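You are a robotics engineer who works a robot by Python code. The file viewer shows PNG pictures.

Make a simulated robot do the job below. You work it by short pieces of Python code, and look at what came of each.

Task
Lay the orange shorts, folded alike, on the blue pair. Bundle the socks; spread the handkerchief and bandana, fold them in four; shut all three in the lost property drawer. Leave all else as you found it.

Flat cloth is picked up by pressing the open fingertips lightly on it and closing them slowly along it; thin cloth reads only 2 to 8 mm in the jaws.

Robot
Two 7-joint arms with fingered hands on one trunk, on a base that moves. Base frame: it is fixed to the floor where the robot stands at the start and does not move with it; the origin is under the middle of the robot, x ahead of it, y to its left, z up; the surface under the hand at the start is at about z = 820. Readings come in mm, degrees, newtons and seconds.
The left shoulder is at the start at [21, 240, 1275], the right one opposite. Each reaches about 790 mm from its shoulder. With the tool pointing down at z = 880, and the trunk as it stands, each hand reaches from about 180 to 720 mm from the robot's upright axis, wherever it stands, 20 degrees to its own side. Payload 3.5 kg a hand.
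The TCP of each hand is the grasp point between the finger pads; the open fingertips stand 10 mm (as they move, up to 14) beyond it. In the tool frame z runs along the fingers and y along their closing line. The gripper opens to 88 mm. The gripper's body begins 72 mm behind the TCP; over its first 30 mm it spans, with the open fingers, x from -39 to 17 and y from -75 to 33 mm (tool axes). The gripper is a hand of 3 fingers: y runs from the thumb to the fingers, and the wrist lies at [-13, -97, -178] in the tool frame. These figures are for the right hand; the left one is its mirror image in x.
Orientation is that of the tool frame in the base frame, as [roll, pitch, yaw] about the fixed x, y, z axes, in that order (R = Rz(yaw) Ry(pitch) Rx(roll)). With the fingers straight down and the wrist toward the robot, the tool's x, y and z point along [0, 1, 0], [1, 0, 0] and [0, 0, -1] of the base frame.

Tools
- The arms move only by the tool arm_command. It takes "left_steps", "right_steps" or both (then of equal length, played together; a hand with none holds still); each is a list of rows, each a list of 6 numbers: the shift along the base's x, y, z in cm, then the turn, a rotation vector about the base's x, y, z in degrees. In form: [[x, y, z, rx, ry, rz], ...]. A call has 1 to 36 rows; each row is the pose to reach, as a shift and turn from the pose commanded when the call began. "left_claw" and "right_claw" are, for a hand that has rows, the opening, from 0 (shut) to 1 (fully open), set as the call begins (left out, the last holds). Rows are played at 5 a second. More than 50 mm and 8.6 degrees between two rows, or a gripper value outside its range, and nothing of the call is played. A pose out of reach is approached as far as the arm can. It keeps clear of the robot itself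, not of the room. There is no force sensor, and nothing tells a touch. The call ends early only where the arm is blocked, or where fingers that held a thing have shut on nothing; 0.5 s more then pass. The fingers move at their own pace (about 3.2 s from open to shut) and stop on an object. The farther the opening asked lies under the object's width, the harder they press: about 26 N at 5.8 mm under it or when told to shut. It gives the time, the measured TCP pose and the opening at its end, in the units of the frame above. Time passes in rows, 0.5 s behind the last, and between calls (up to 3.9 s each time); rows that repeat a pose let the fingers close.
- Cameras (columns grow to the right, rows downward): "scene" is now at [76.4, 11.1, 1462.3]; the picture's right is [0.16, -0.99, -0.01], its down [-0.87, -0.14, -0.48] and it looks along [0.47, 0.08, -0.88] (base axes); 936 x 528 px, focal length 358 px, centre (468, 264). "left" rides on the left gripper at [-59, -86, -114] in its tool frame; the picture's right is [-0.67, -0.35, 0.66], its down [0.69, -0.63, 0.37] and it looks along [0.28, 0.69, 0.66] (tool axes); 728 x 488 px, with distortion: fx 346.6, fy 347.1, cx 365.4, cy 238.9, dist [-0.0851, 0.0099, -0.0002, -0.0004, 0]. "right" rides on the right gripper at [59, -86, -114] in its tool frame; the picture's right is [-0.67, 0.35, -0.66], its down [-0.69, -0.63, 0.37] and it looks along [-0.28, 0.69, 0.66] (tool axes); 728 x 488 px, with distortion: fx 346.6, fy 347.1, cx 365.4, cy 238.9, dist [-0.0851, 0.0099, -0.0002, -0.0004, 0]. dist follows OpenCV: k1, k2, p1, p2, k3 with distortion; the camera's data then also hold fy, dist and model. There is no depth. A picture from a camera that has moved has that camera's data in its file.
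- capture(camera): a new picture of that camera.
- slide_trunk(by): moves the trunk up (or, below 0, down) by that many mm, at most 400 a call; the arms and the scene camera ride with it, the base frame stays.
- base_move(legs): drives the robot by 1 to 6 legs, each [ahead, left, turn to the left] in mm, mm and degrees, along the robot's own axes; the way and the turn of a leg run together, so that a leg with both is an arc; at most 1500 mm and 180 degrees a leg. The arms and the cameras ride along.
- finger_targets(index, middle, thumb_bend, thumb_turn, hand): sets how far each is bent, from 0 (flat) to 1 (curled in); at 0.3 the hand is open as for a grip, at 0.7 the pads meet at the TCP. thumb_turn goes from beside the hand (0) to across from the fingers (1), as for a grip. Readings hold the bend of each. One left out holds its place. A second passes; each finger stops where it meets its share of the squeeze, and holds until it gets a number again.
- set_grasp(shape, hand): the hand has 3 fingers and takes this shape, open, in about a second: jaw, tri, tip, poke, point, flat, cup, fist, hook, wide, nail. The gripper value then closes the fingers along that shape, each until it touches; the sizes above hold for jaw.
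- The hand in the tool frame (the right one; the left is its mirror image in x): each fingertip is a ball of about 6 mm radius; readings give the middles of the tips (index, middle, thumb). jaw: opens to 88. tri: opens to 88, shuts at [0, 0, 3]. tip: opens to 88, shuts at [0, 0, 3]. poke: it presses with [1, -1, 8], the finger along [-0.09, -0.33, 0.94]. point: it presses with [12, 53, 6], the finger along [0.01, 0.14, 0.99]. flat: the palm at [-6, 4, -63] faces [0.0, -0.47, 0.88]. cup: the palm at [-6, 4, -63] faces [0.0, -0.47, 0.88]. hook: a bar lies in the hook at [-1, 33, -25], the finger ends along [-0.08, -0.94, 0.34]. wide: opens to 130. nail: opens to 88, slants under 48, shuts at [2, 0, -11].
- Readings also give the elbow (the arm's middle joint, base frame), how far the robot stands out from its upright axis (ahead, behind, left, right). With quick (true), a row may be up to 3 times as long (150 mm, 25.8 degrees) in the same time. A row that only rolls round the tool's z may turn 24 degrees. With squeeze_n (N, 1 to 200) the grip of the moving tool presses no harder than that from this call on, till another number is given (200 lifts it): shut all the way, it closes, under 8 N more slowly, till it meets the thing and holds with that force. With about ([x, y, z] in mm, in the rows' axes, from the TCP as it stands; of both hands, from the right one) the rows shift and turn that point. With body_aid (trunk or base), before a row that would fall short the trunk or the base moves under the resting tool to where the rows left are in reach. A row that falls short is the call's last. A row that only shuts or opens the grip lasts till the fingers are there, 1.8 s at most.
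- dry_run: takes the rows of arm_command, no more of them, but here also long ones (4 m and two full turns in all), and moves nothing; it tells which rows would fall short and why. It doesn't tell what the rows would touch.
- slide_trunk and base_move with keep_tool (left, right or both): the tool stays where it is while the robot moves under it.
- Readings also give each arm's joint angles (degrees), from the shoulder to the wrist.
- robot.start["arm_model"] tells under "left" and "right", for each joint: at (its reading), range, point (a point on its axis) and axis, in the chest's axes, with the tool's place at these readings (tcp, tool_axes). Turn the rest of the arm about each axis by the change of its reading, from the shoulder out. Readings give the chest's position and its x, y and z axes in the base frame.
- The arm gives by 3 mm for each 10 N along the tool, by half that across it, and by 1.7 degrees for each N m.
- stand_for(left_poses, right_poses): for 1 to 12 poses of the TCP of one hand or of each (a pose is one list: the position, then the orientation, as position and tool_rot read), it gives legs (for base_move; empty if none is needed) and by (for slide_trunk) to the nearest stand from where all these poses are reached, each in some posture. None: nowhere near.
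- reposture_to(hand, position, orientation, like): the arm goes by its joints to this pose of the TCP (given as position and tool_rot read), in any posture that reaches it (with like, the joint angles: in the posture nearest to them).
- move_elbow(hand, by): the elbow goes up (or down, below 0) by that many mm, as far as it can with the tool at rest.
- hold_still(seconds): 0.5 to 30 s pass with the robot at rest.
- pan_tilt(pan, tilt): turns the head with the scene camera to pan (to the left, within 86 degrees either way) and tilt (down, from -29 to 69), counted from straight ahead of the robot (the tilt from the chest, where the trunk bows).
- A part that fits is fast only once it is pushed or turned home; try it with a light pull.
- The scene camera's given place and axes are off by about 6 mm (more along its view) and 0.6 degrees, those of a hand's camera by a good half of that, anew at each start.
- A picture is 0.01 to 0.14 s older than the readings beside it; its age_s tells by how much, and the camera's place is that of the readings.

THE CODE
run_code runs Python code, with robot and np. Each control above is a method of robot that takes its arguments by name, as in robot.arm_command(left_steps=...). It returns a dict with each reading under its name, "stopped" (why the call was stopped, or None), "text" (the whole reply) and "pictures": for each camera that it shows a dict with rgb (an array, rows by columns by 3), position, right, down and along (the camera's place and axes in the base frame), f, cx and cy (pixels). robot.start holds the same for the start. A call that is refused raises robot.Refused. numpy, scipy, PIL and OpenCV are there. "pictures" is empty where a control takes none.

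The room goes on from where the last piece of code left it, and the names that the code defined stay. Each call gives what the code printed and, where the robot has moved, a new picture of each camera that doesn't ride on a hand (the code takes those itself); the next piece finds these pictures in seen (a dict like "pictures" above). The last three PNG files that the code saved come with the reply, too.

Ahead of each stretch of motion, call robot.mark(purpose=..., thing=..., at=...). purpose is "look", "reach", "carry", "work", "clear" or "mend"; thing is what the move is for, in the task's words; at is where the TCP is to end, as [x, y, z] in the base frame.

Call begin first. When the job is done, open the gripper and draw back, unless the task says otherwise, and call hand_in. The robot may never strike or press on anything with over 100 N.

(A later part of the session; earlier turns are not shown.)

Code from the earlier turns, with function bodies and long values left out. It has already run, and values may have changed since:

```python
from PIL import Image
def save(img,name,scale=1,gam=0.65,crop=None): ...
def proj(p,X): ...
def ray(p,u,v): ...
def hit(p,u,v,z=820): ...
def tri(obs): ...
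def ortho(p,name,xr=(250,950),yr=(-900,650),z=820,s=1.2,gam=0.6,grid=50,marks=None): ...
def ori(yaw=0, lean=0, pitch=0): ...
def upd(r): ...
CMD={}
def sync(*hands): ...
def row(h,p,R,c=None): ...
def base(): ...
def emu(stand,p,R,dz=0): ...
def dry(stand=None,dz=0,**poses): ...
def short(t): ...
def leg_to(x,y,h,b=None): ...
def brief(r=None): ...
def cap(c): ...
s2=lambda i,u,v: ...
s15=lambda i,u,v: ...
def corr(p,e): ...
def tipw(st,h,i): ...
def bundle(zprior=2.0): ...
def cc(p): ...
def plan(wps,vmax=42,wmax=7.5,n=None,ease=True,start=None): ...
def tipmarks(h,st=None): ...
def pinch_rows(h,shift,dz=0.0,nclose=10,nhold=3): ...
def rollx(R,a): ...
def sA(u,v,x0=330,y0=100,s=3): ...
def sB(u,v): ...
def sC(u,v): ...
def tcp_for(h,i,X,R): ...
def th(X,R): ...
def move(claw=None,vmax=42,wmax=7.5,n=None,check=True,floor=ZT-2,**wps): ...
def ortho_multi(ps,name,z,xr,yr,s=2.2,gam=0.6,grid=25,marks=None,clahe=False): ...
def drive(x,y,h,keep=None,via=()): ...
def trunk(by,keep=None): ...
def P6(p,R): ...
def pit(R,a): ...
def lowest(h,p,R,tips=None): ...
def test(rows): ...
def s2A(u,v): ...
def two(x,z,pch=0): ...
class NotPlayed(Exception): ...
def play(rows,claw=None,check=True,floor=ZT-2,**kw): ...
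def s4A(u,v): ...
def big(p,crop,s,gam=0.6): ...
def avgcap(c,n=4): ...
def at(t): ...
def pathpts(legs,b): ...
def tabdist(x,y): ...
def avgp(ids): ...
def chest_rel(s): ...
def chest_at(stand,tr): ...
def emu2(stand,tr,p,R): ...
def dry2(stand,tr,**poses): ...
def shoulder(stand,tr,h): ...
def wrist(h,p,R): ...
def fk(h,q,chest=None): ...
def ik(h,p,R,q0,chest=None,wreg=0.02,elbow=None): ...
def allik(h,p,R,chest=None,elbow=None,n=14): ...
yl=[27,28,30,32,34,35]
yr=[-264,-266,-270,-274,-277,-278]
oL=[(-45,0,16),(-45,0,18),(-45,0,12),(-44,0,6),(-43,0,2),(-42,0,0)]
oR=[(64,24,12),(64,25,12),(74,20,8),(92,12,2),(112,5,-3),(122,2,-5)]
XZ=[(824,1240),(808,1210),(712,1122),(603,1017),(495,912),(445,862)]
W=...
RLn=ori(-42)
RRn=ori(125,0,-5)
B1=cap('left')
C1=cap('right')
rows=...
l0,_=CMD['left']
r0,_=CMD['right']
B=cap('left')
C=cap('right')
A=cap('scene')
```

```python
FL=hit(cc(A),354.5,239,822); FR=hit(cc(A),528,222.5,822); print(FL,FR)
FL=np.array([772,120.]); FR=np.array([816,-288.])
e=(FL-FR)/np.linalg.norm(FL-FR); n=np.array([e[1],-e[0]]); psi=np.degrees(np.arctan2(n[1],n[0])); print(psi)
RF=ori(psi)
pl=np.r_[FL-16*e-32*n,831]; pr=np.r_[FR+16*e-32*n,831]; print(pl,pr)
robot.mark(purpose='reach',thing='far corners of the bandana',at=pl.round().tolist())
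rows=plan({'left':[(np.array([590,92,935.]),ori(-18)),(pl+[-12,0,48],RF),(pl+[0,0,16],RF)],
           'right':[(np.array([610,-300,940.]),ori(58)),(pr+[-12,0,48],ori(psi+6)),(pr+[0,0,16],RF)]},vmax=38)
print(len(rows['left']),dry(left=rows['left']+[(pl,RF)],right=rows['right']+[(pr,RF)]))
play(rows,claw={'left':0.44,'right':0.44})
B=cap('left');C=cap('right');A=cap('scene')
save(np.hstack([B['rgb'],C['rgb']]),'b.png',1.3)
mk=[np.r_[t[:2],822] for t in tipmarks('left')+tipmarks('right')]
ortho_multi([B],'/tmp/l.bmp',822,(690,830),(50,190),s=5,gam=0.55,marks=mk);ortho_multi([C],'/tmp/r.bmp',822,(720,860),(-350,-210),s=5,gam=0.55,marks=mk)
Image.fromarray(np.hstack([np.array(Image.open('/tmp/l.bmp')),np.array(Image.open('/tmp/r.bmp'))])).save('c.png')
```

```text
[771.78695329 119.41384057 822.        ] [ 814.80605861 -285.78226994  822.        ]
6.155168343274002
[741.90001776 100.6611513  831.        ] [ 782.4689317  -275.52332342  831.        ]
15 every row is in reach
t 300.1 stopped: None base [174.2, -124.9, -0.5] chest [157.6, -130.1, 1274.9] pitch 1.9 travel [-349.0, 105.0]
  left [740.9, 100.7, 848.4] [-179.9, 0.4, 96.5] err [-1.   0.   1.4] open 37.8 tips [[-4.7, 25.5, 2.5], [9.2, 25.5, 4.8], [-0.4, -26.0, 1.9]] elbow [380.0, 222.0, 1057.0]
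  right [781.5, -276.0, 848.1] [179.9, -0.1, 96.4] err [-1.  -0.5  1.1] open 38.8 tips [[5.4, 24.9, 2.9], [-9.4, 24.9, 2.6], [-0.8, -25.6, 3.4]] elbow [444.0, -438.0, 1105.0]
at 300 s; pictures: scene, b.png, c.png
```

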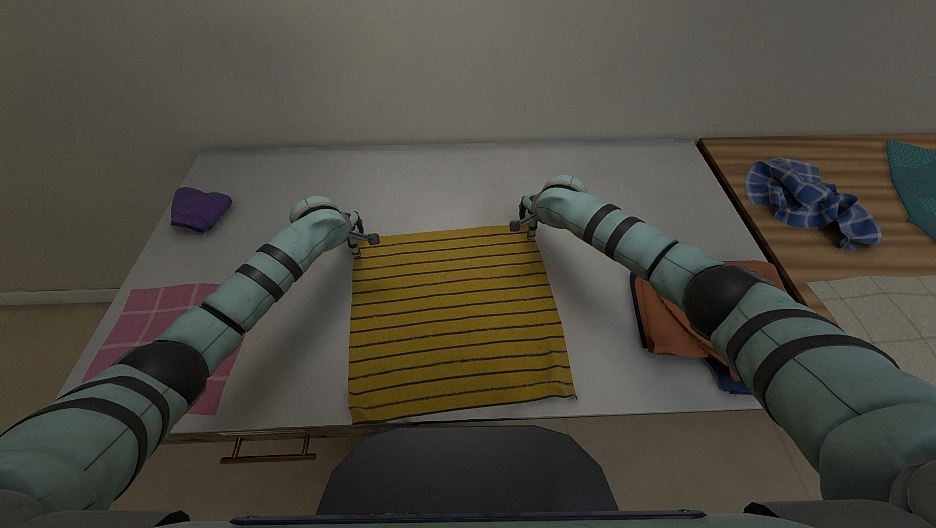

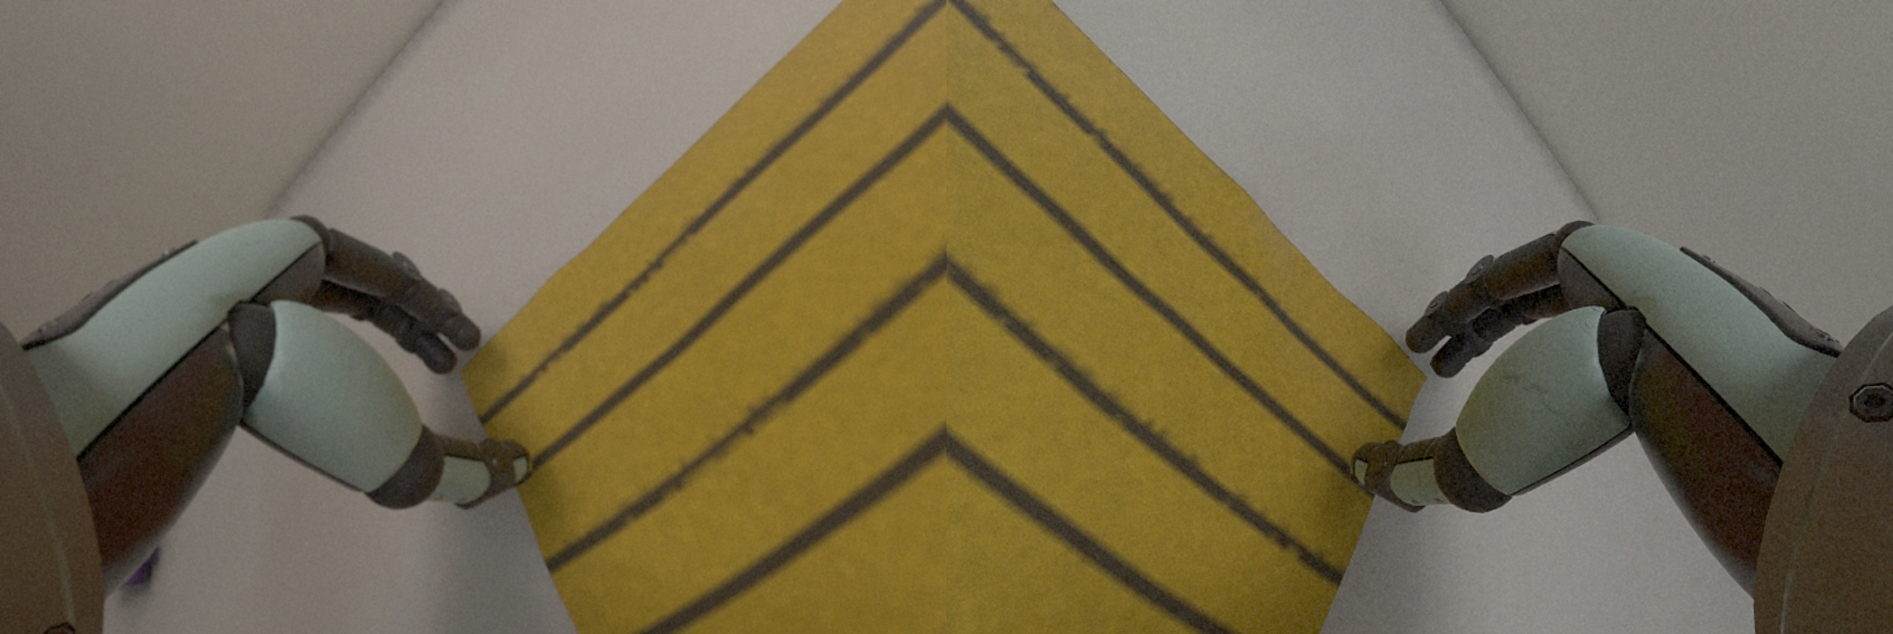

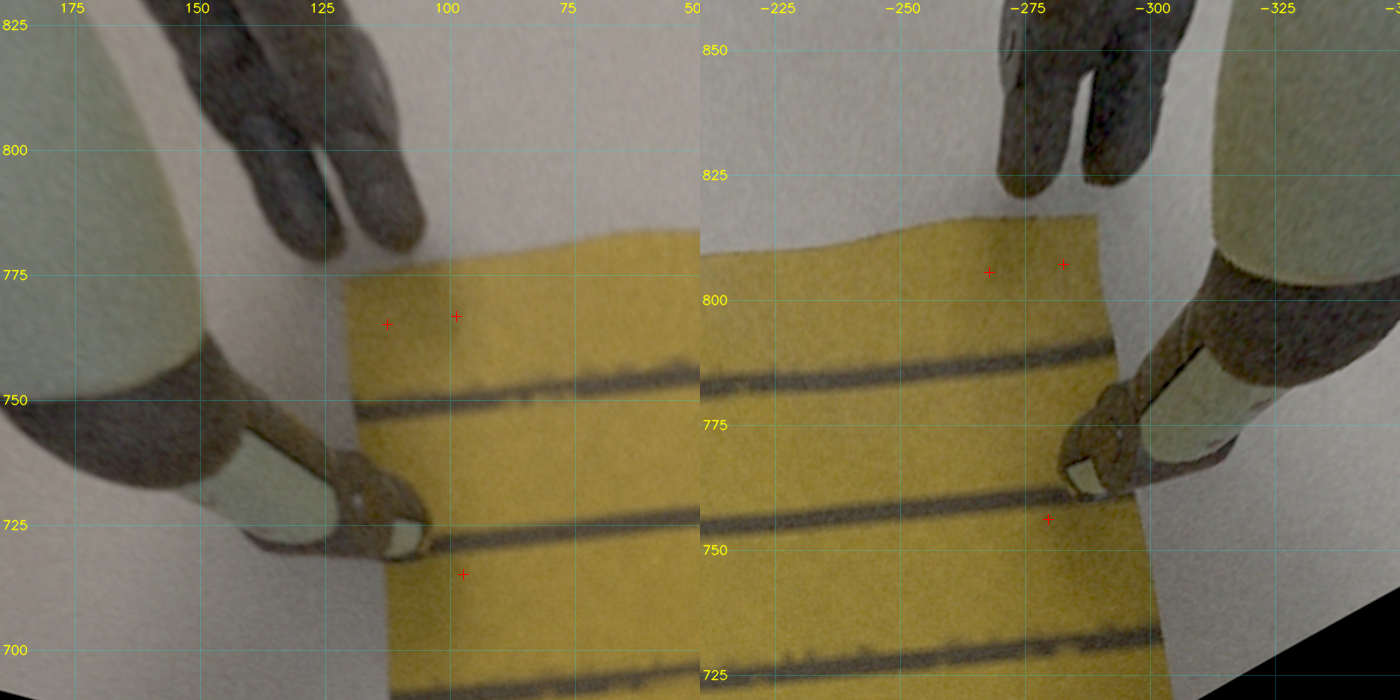

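```python
pl2=np.r_[pl[:2]+3*n,827.6]; pr2=np.r_[pr[:2]+3*n+1.5*e,827.7]
move(left=[(pl2,RF)],right=[(pr2,RF)],vmax=9,floor=815)
print(np.round(tipmarks('left')+tipmarks('right'),1))
play({'left':pinch_rows('left',-10,0,8,3),'right':pinch_rows('right',-10,0,8,3)},claw={'left':0,'right':0},floor=815)
B=cap('left');C=cap('right');A=cap('scene')
save(np.hstack([B['rgb'],C['rgb']]),'b.png',1.3)
ortho_multi([A],'c.png',822,(360,860),(-400,150),s=2.0,gam=0.55)
```

```text
t 301.3 stopped: None base [174.2, -125.0, -0.5] chest [156.7, -130.4, 1274.9] pitch 1.9 travel [-349.0, 105.0]
  left [743.5, 100.7, 830.9] [180.0, 0.4, 96.5] err [-1.4 -0.3  3.3] open 37.9 tips [[-4.7, 25.5, 2.5], [9.2, 24.4, 2.6], [-0.4, -26.0, 1.9]] elbow [383.0, 215.0, 1056.0]
  right [783.9, -274.1, 830.4] [179.9, -0.1, 96.4] err [-1.4 -0.4  2.7] open 38.9 tips [[5.4, 24.9, 2.9], [-9.4, 24.9, 2.6], [-0.8, -25.6, 3.4]] elbow [445.0, -424.0, 1102.0]
[[ 769.4   98.9  828.4]
 [ 766.7  112.6  828.2]
 [ 717.7   97.3  829. ]
 [ 808.  -266.   827.6]
 [ 809.7 -280.7  827.8]
 [ 758.6 -277.7  827. ]]
t 303.7 stopped: None base [174.2, -125.0, -0.5] chest [155.6, -130.4, 1274.9] pitch 1.8 travel [-349.0, 105.0]
  left [733.8, 98.6, 832.3] [180.0, 0.5, 96.5] err [-1.1 -1.3  4.7] open 0.0 tips [[-5.1, -1.4, 1.9], [10.4, 1.2, 2.9], [1.7, -5.5, 3.2]] elbow [375.0, 219.0, 1052.0]
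  right [773.7, -275.1, 831.3] [179.9, -0.1, 96.4] err [-1.6 -0.3  3.6] open 0.0 tips [[5.7, 3.1, 4.8], [-7.1, 1.4, 3.3], [1.0, -5.1, 4.4]] elbow [439.0, -434.0, 1097.0]
at 304 s; pictures: scene, b.png, c.png
```

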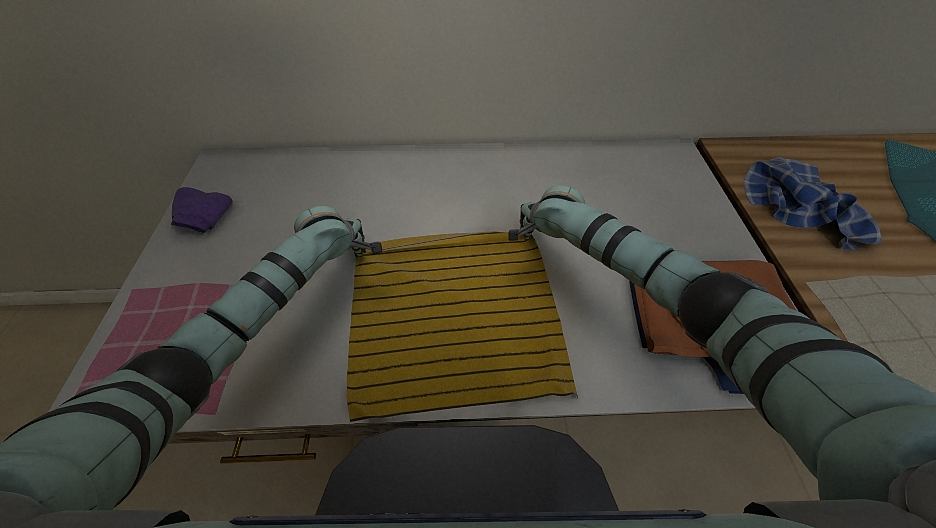

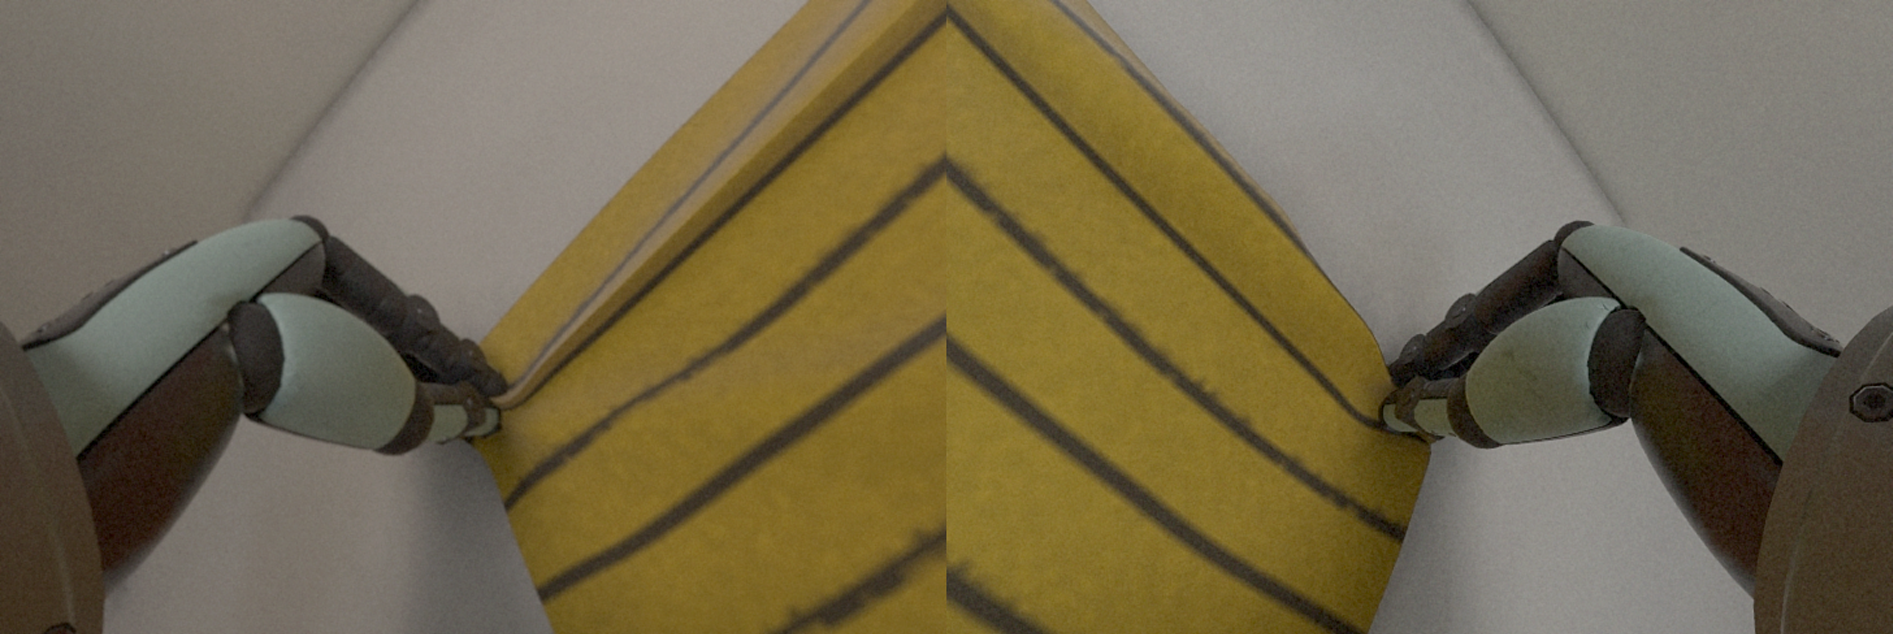

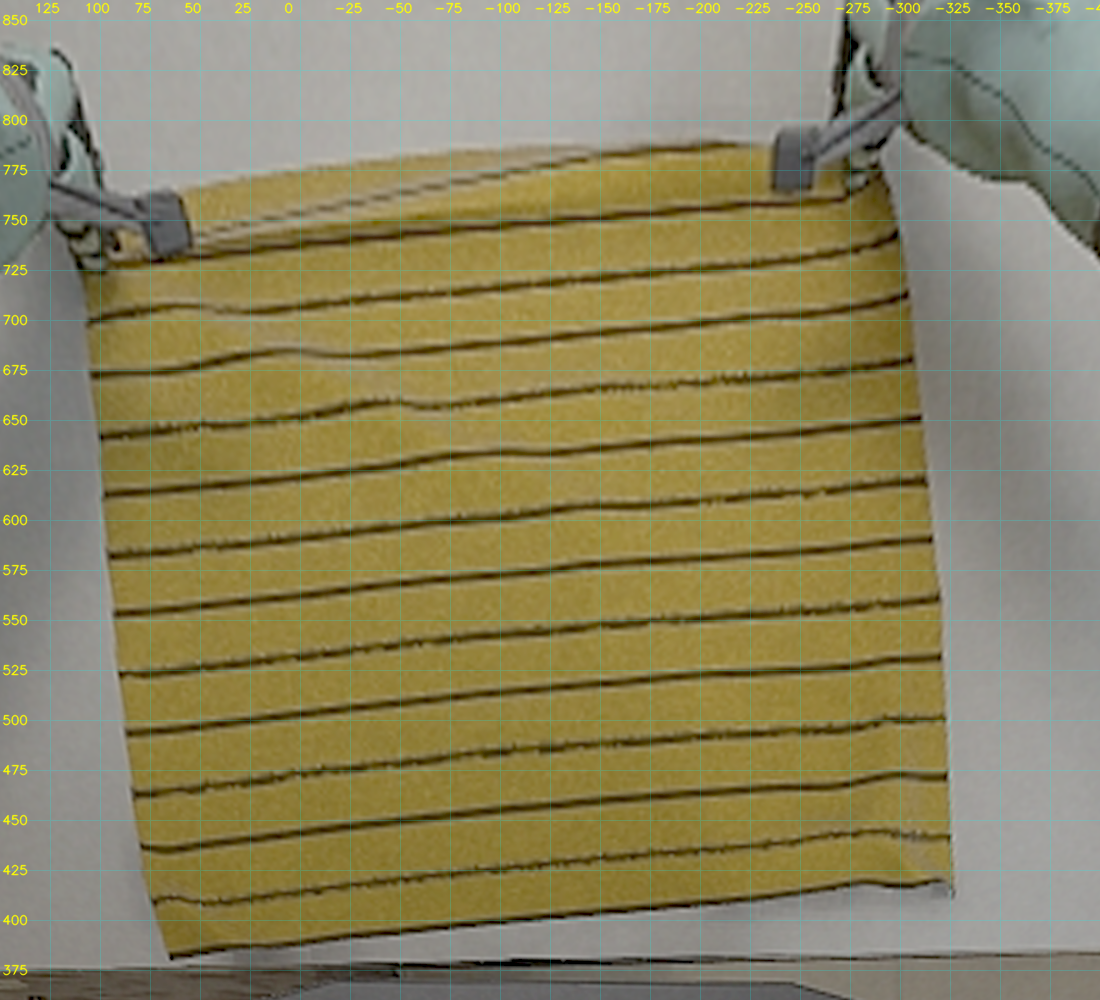

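```python
N3=np.r_[n,0]; E3=np.r_[e,0]
l0,_=CMD['left']; r0,_=CMD['right']
def fp(s,z,pit,sl=0): return (np.r_[(l0-N3*s-E3*sl)[:2],z],ori(psi,0,pit)),(np.r_[(r0-N3*s+E3*sl)[:2],z],ori(psi,0,pit))
S1=[fp(12,858,4,1),fp(55,918,15,4),fp(115,975,30,7)]
S2=[fp(285,935,58,8),fp(325,880,72,5),fp(335,866,75,3)]
bx=base(); st2=(bx[0]-135*n[0],bx[1]-135*n[1],bx[2])
print(st2,dry(left=[a for a,b in S1],right=[b for a,b in S1]))
print(dry(st2,left=[fp(250,975,30,7)[0]]+[a for a,b in S2],right=[fp(250,975,30,7)[1]]+[b for a,b in S2]))
print(S2[-1][0][0],S2[-1][1][0])
robot.mark(purpose='work',thing='fold the bandana in half',at=S2[-1][0][0].round().tolist())
play(plan({'left':[a for a,b in S1],'right':[b for a,b in S1]},vmax=22),floor=815)
B=cap('left');C=cap('right');A=cap('scene')
save(np.hstack([B['rgb'],C['rgb']]),'b.png',1.3)
save(A['rgb'],'a.png',3,crop=(230,130,700,450))
```

```text
(np.float64(39.978252750609215), np.float64(-139.4748943112088), np.float64(-0.5)) every row is in reach
every row is in reach
[402.19325571  61.00871355 866.        ] [ 441.95800885 -307.71899744  866.        ]
t 306.5 stopped: None base [174.2, -125.0, -0.5] chest [156.0, -130.4, 1275.0] pitch 1.9 travel [-349.0, 105.0]
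  left [620.4, 80.0, 977.0] [150.1, 0.3, 96.4] err [-1.  -0.6  2. ] open 0.0 tips [[-4.8, -2.7, 1.6], [10.4, 1.2, 2.9], [2.9, -6.3, 2.7]] elbow [243.0, 268.0, 1021.0]
  right [659.3, -281.0, 977.5] [150.2, 0.0, 96.3] err [-1.  -0.8  2.5] open 0.0 tips [[5.7, 3.1, 4.8], [-8.6, 2.2, 4.1], [1.0, -5.1, 4.4]] elbow [317.0, -542.0, 1056.0]
at 307 s; pictures: scene, b.png, a.png
```

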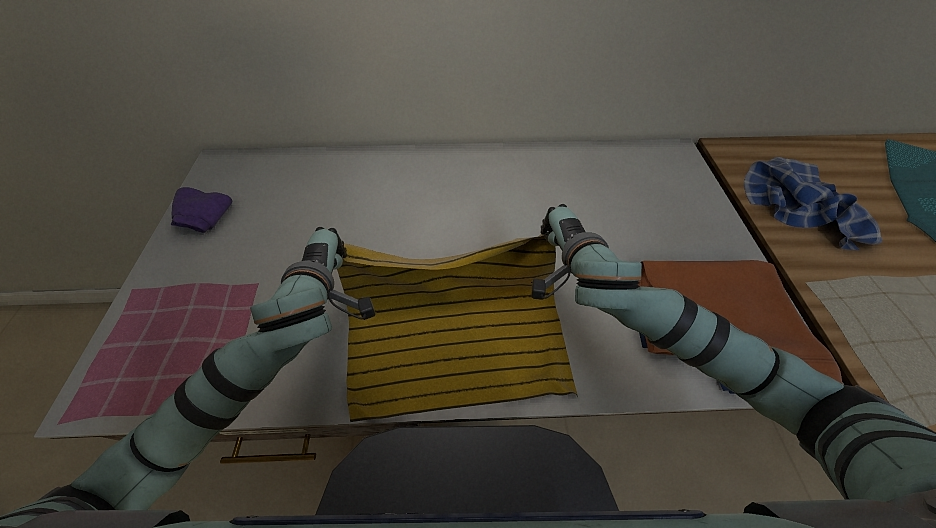

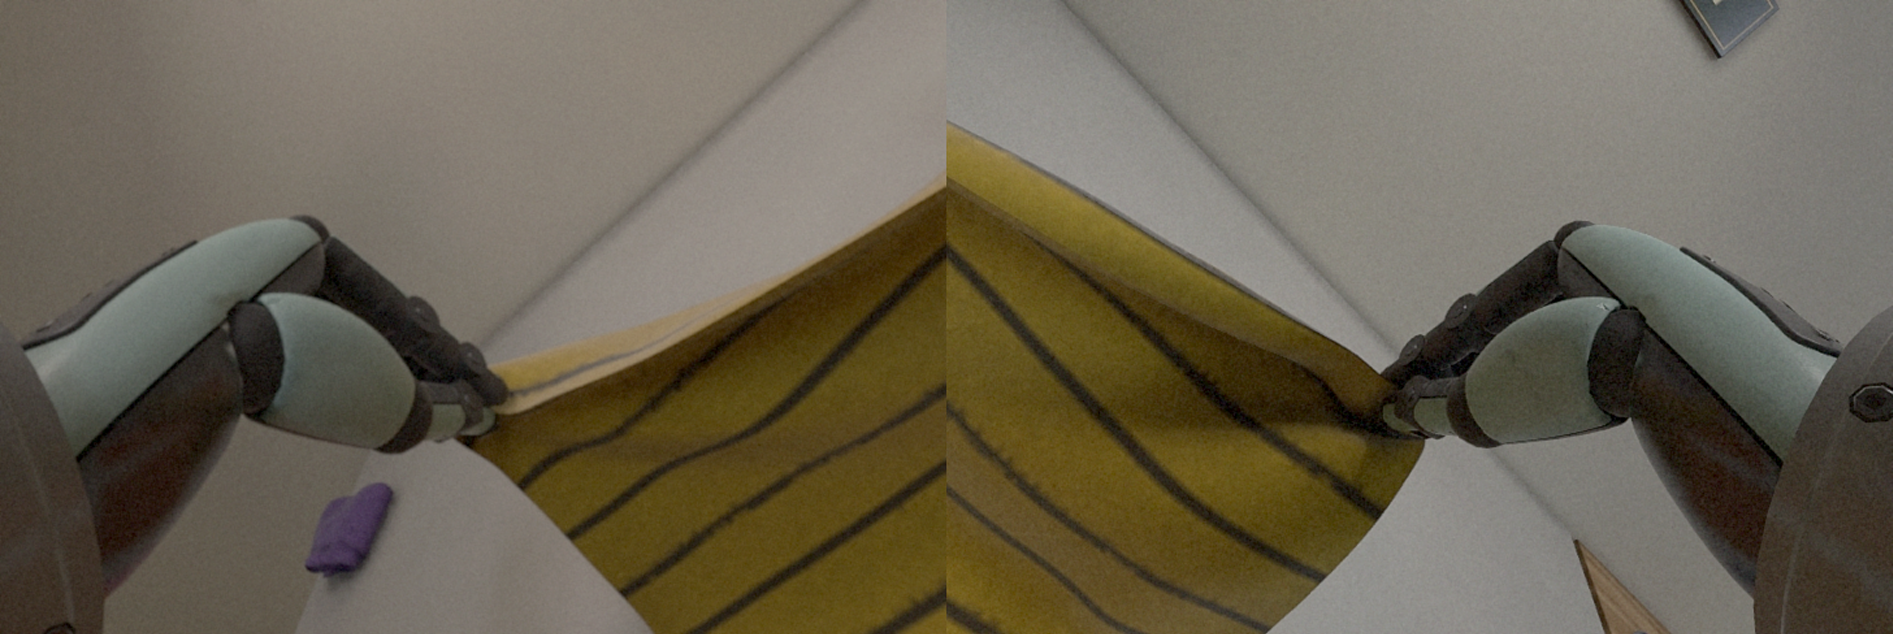

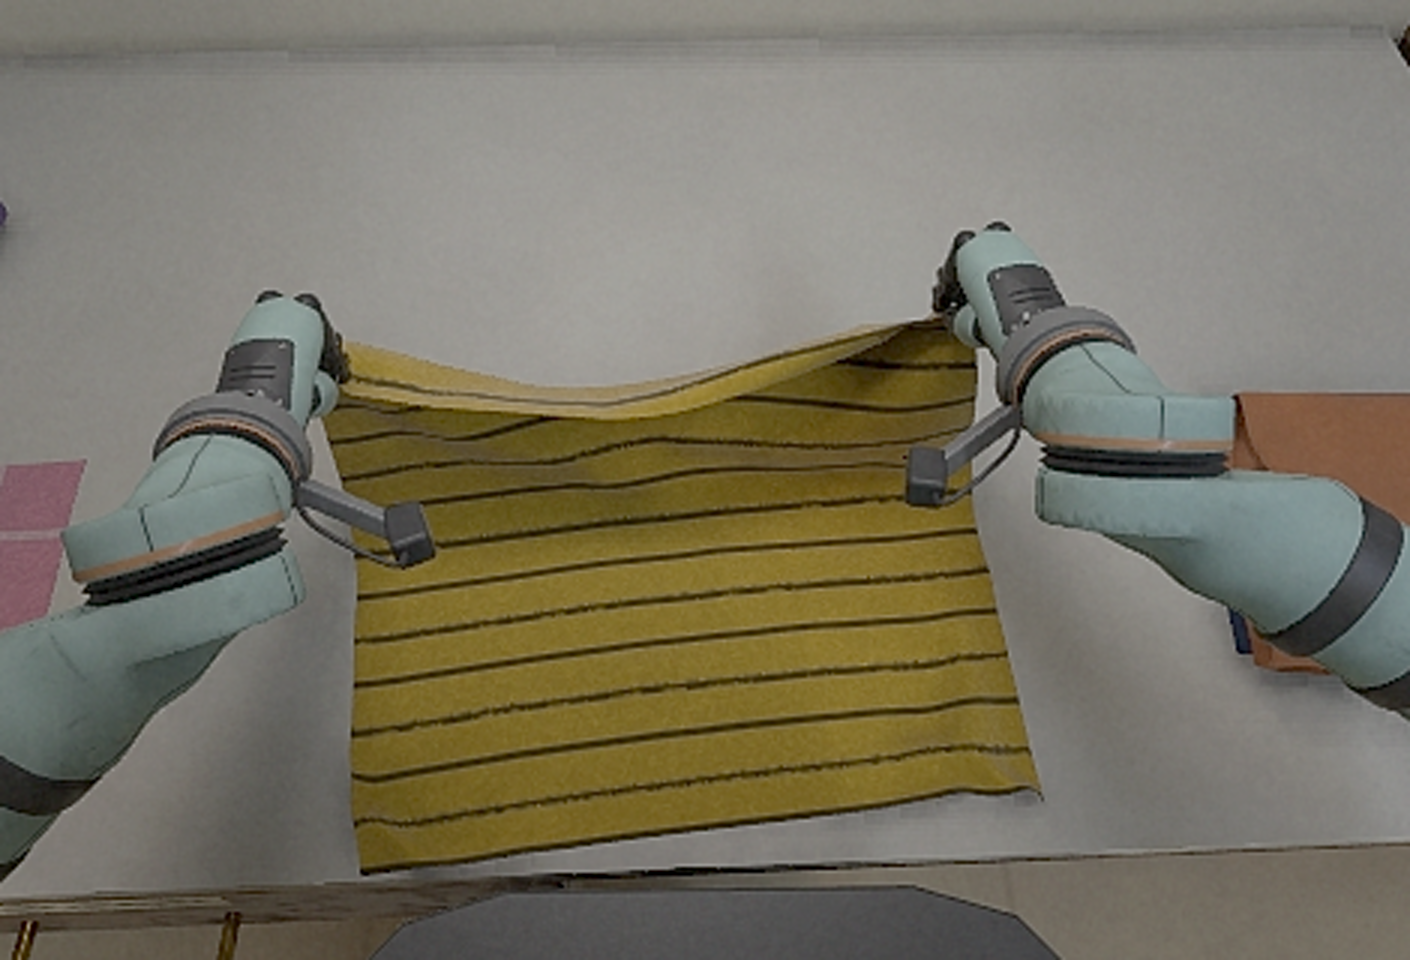

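```python
S2=[fp(245,928,52,4),fp(285,880,70,1),fp(296,864,75,0)]
for back in (60,75,90):
    st2=(bx[0]-back*n[0],bx[1]-back*n[1],bx[2])
    rows=plan({'left':[a for a,b in S2],'right':[b for a,b in S2]},vmax=22,start={'left':fp(115+back,975,30,7)[0],'right':fp(115+back,975,30,7)[1]})
    print(back,dry(st2,left=[fp(115+back,975,30,7)[0]]+rows['left'],right=[fp(115+back,975,30,7)[1]]+rows['right']))
print(S2[-1][0][0],S2[-1][1][0])
```

```text
60 every row is in reach
75 every row is in reach
90 every row is in reach
[440.64676282  68.17305518 864.        ] [ 481.0548446 -306.5200668  864.       ]
at 307 s; pictures: scene
```

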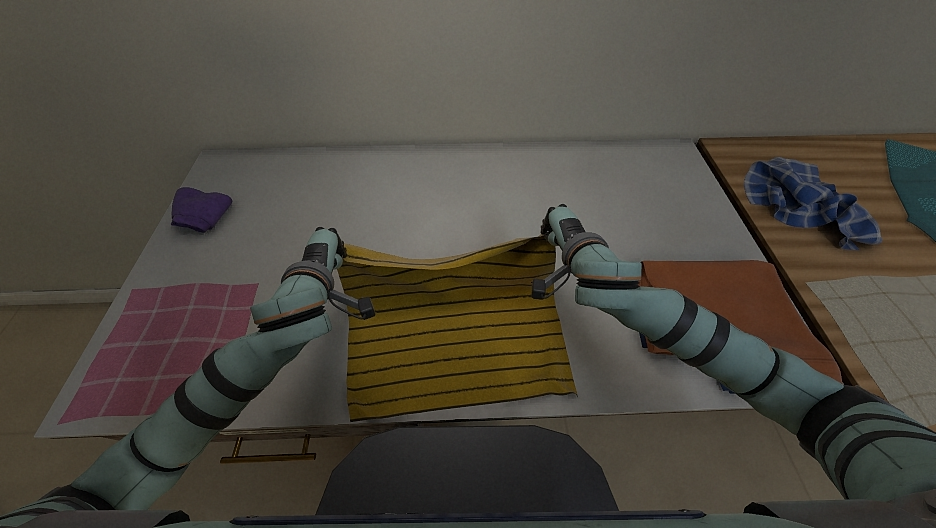

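```python
drive(bx[0]-70*n[0],bx[1]-70*n[1],bx[2])
S2=[fp(240,932,46,4),fp(275,890,58,1),fp(290,868,64,0)]
play(plan({'left':[a for a,b in S2],'right':[b for a,b in S2]},vmax=20))
B=cap('left');C=cap('right');A=cap('scene')
save(np.hstack([B['rgb'],C['rgb']]),'b.png',1.3)
save(A['rgb'],'a.png',3.4,crop=(260,200,680,440))
```

```text
t 308.2 stopped: None base [103.2, -138.9, -0.8] chest [80.5, -138.2, 1274.9] pitch 1.7 travel [-350.0, 105.0]
  left [546.6, 71.7, 977.6] [149.9, 0.3, 96.2] err [0. 0. 0.] open 0.0 tips [[-4.8, -2.7, 1.6], [10.4, 1.2, 2.9], [2.9, -6.3, 2.7]] elbow [172.0, 260.0, 1021.0]
  right [584.7, -289.6, 978.1] [150.1, 0.0, 96.2] err [0. 0. 0.] open 0.0 tips [[5.7, 3.1, 4.8], [-8.6, 2.2, 4.1], [1.0, -5.1, 4.4]] elbow [245.0, -550.0, 1056.0]
t 311.7 stopped: None base [103.5, -138.9, -0.8] chest [83.1, -138.0, 1274.8] pitch 1.8 travel [-350.0, 105.0]
  left [449.5, 69.5, 866.9] [116.4, 0.0, 96.2] err [ 2.9  0.7 -1.1] open 0.0 tips [[-5.5, -3.7, 1.3], [10.4, 1.2, 2.9], [2.9, -6.3, 2.7]] elbow [67.0, 230.0, 1006.0]
  right [488.8, -305.5, 867.1] [116.2, 0.1, 96.1] err [ 1.8  0.4 -0.9] open 0.0 tips [[5.2, 2.4, 2.8], [-8.6, 0.8, 4.1], [1.0, -5.1, 4.4]] elbow [119.0, -519.0, 1006.9]
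at 312 s; pictures: scene, b.png, a.png
```

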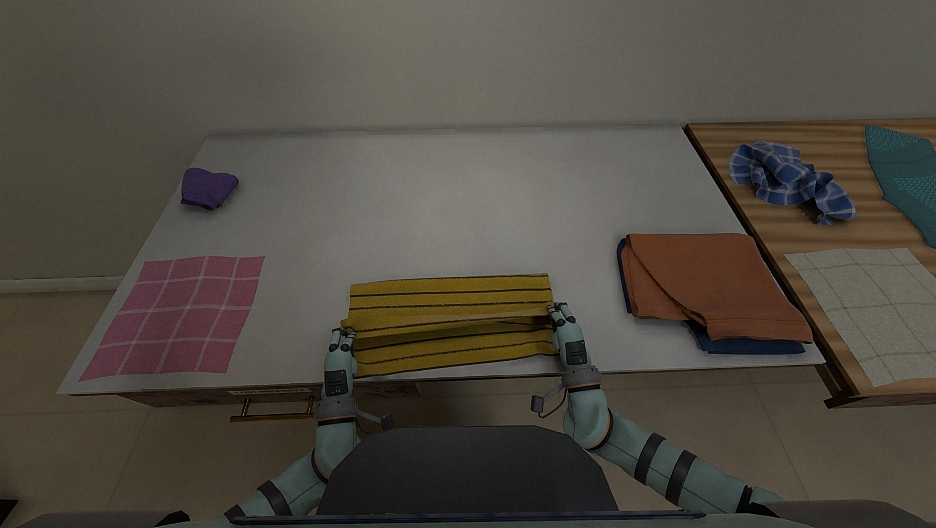

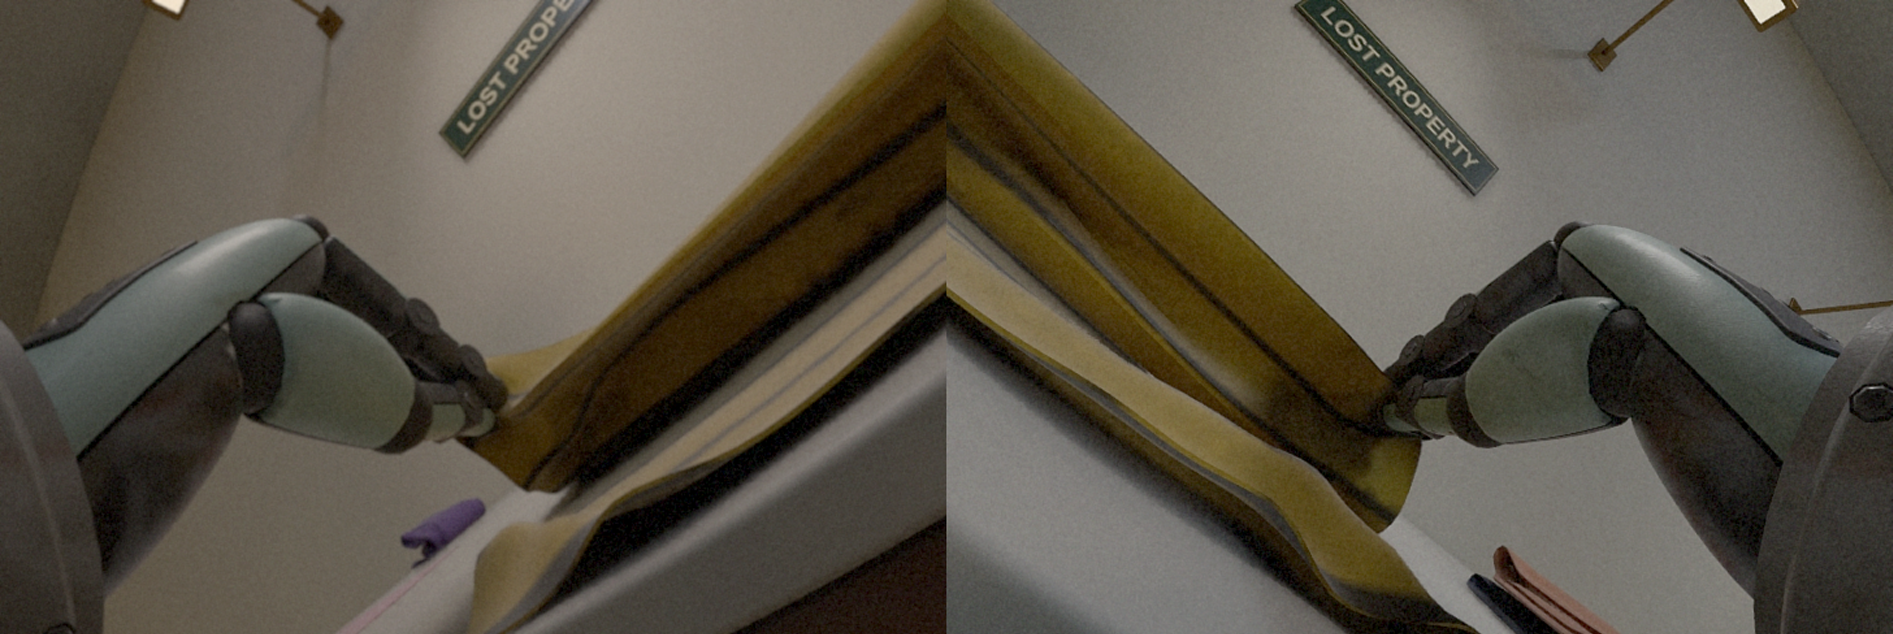

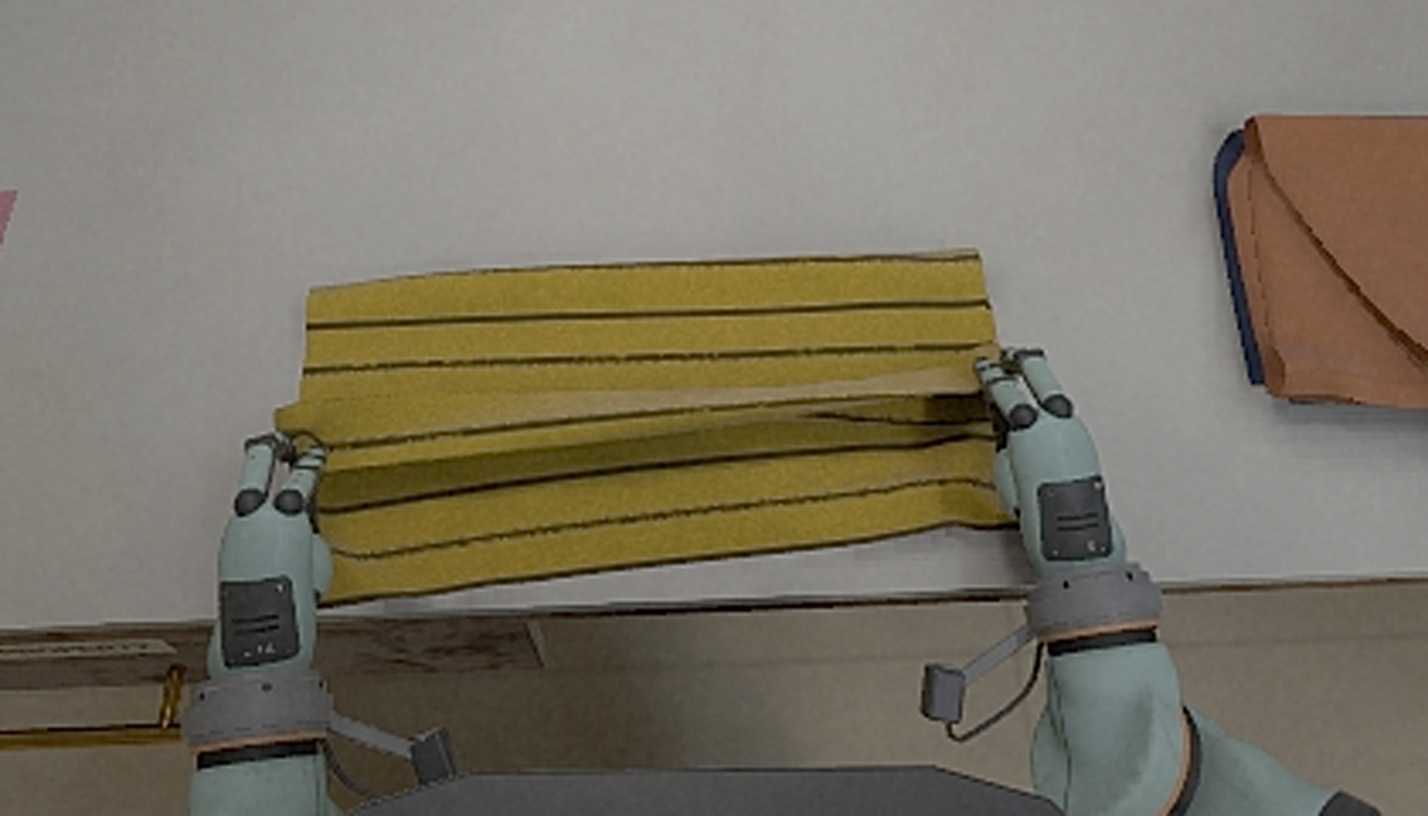

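```python
Av=avgcap('scene',4)
ortho_multi([Av],'/tmp/l.bmp',823,(360,660),(-370,150),s=3,gam=0.55)
ortho_multi([Av],'/tmp/r.bmp',864,(380,600),(-370,150),s=3,gam=0.55,marks=tipmarks('left')+tipmarks('right'))
Image.fromarray(np.vstack([np.array(Image.open('/tmp/l.bmp')),np.array(Image.open('/tmp/r.bmp'))])).save('c.png')
```

```text
at 312 s; pictures: c.png
```

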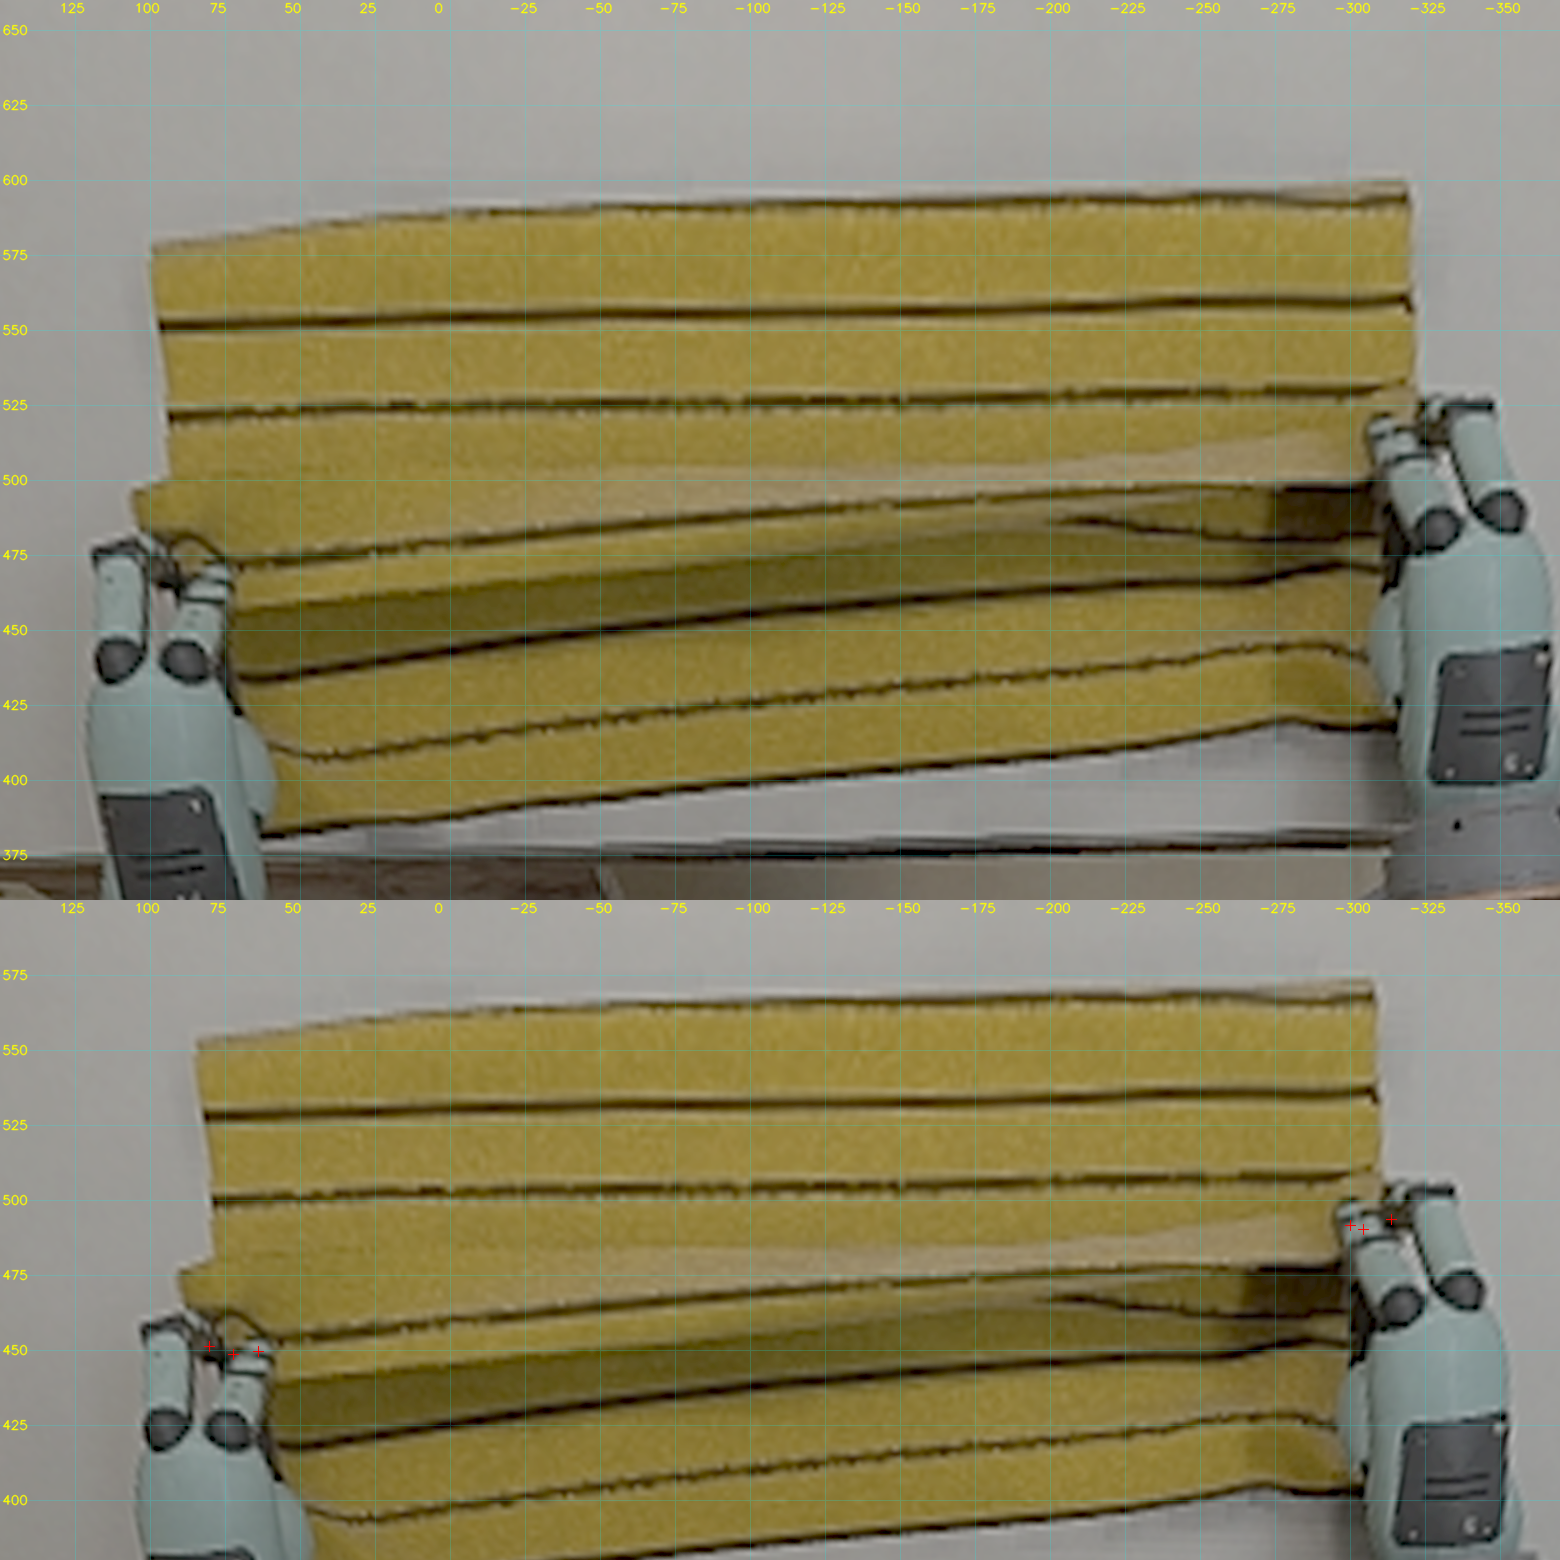

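```python
robot.mark(purpose='mend',thing='bandana crease, lay the top half again',at=fp(296,852,55)[0][0].round().tolist())
S=[fp(262,915,60,0),fp(200,958,56,0),fp(150,960,52,0),fp(122,948,50,0)]
rows=plan({'left':[a for a,b in S],'right':[b for a,b in S]},vmax=22)
play(rows)
B=cap('left');C=cap('right');A=cap('scene')
save(np.hstack([B['rgb'],C['rgb']]),'b.png',1.3)
save(A['rgb'],'a.png',3.4,crop=(260,180,680,420))
```

```text
t 315.0 stopped: None base [103.6, -138.9, -0.8] chest [84.8, -137.8, 1274.8] pitch 1.8 travel [-350.0, 105.0]
  left [615.9, 87.2, 947.2] [129.9, 0.1, 96.3] err [ 2.3  0.4 -0.8] open 0.0 tips [[-5.5, -3.7, 1.3], [10.4, 1.2, 2.9], [2.9, -6.3, 2.7]] elbow [180.0, 241.0, 1011.0]
  right [656.6, -287.1, 946.7] [130.2, -0.3, 96.3] err [ 2.5  0.8 -1.3] open 0.0 tips [[5.9, 3.1, 4.2], [-8.6, 0.8, 4.1], [0.3, -4.2, 3.5]] elbow [243.1, -507.0, 1027.0]
at 315 s; pictures: scene, b.png, a.png
```

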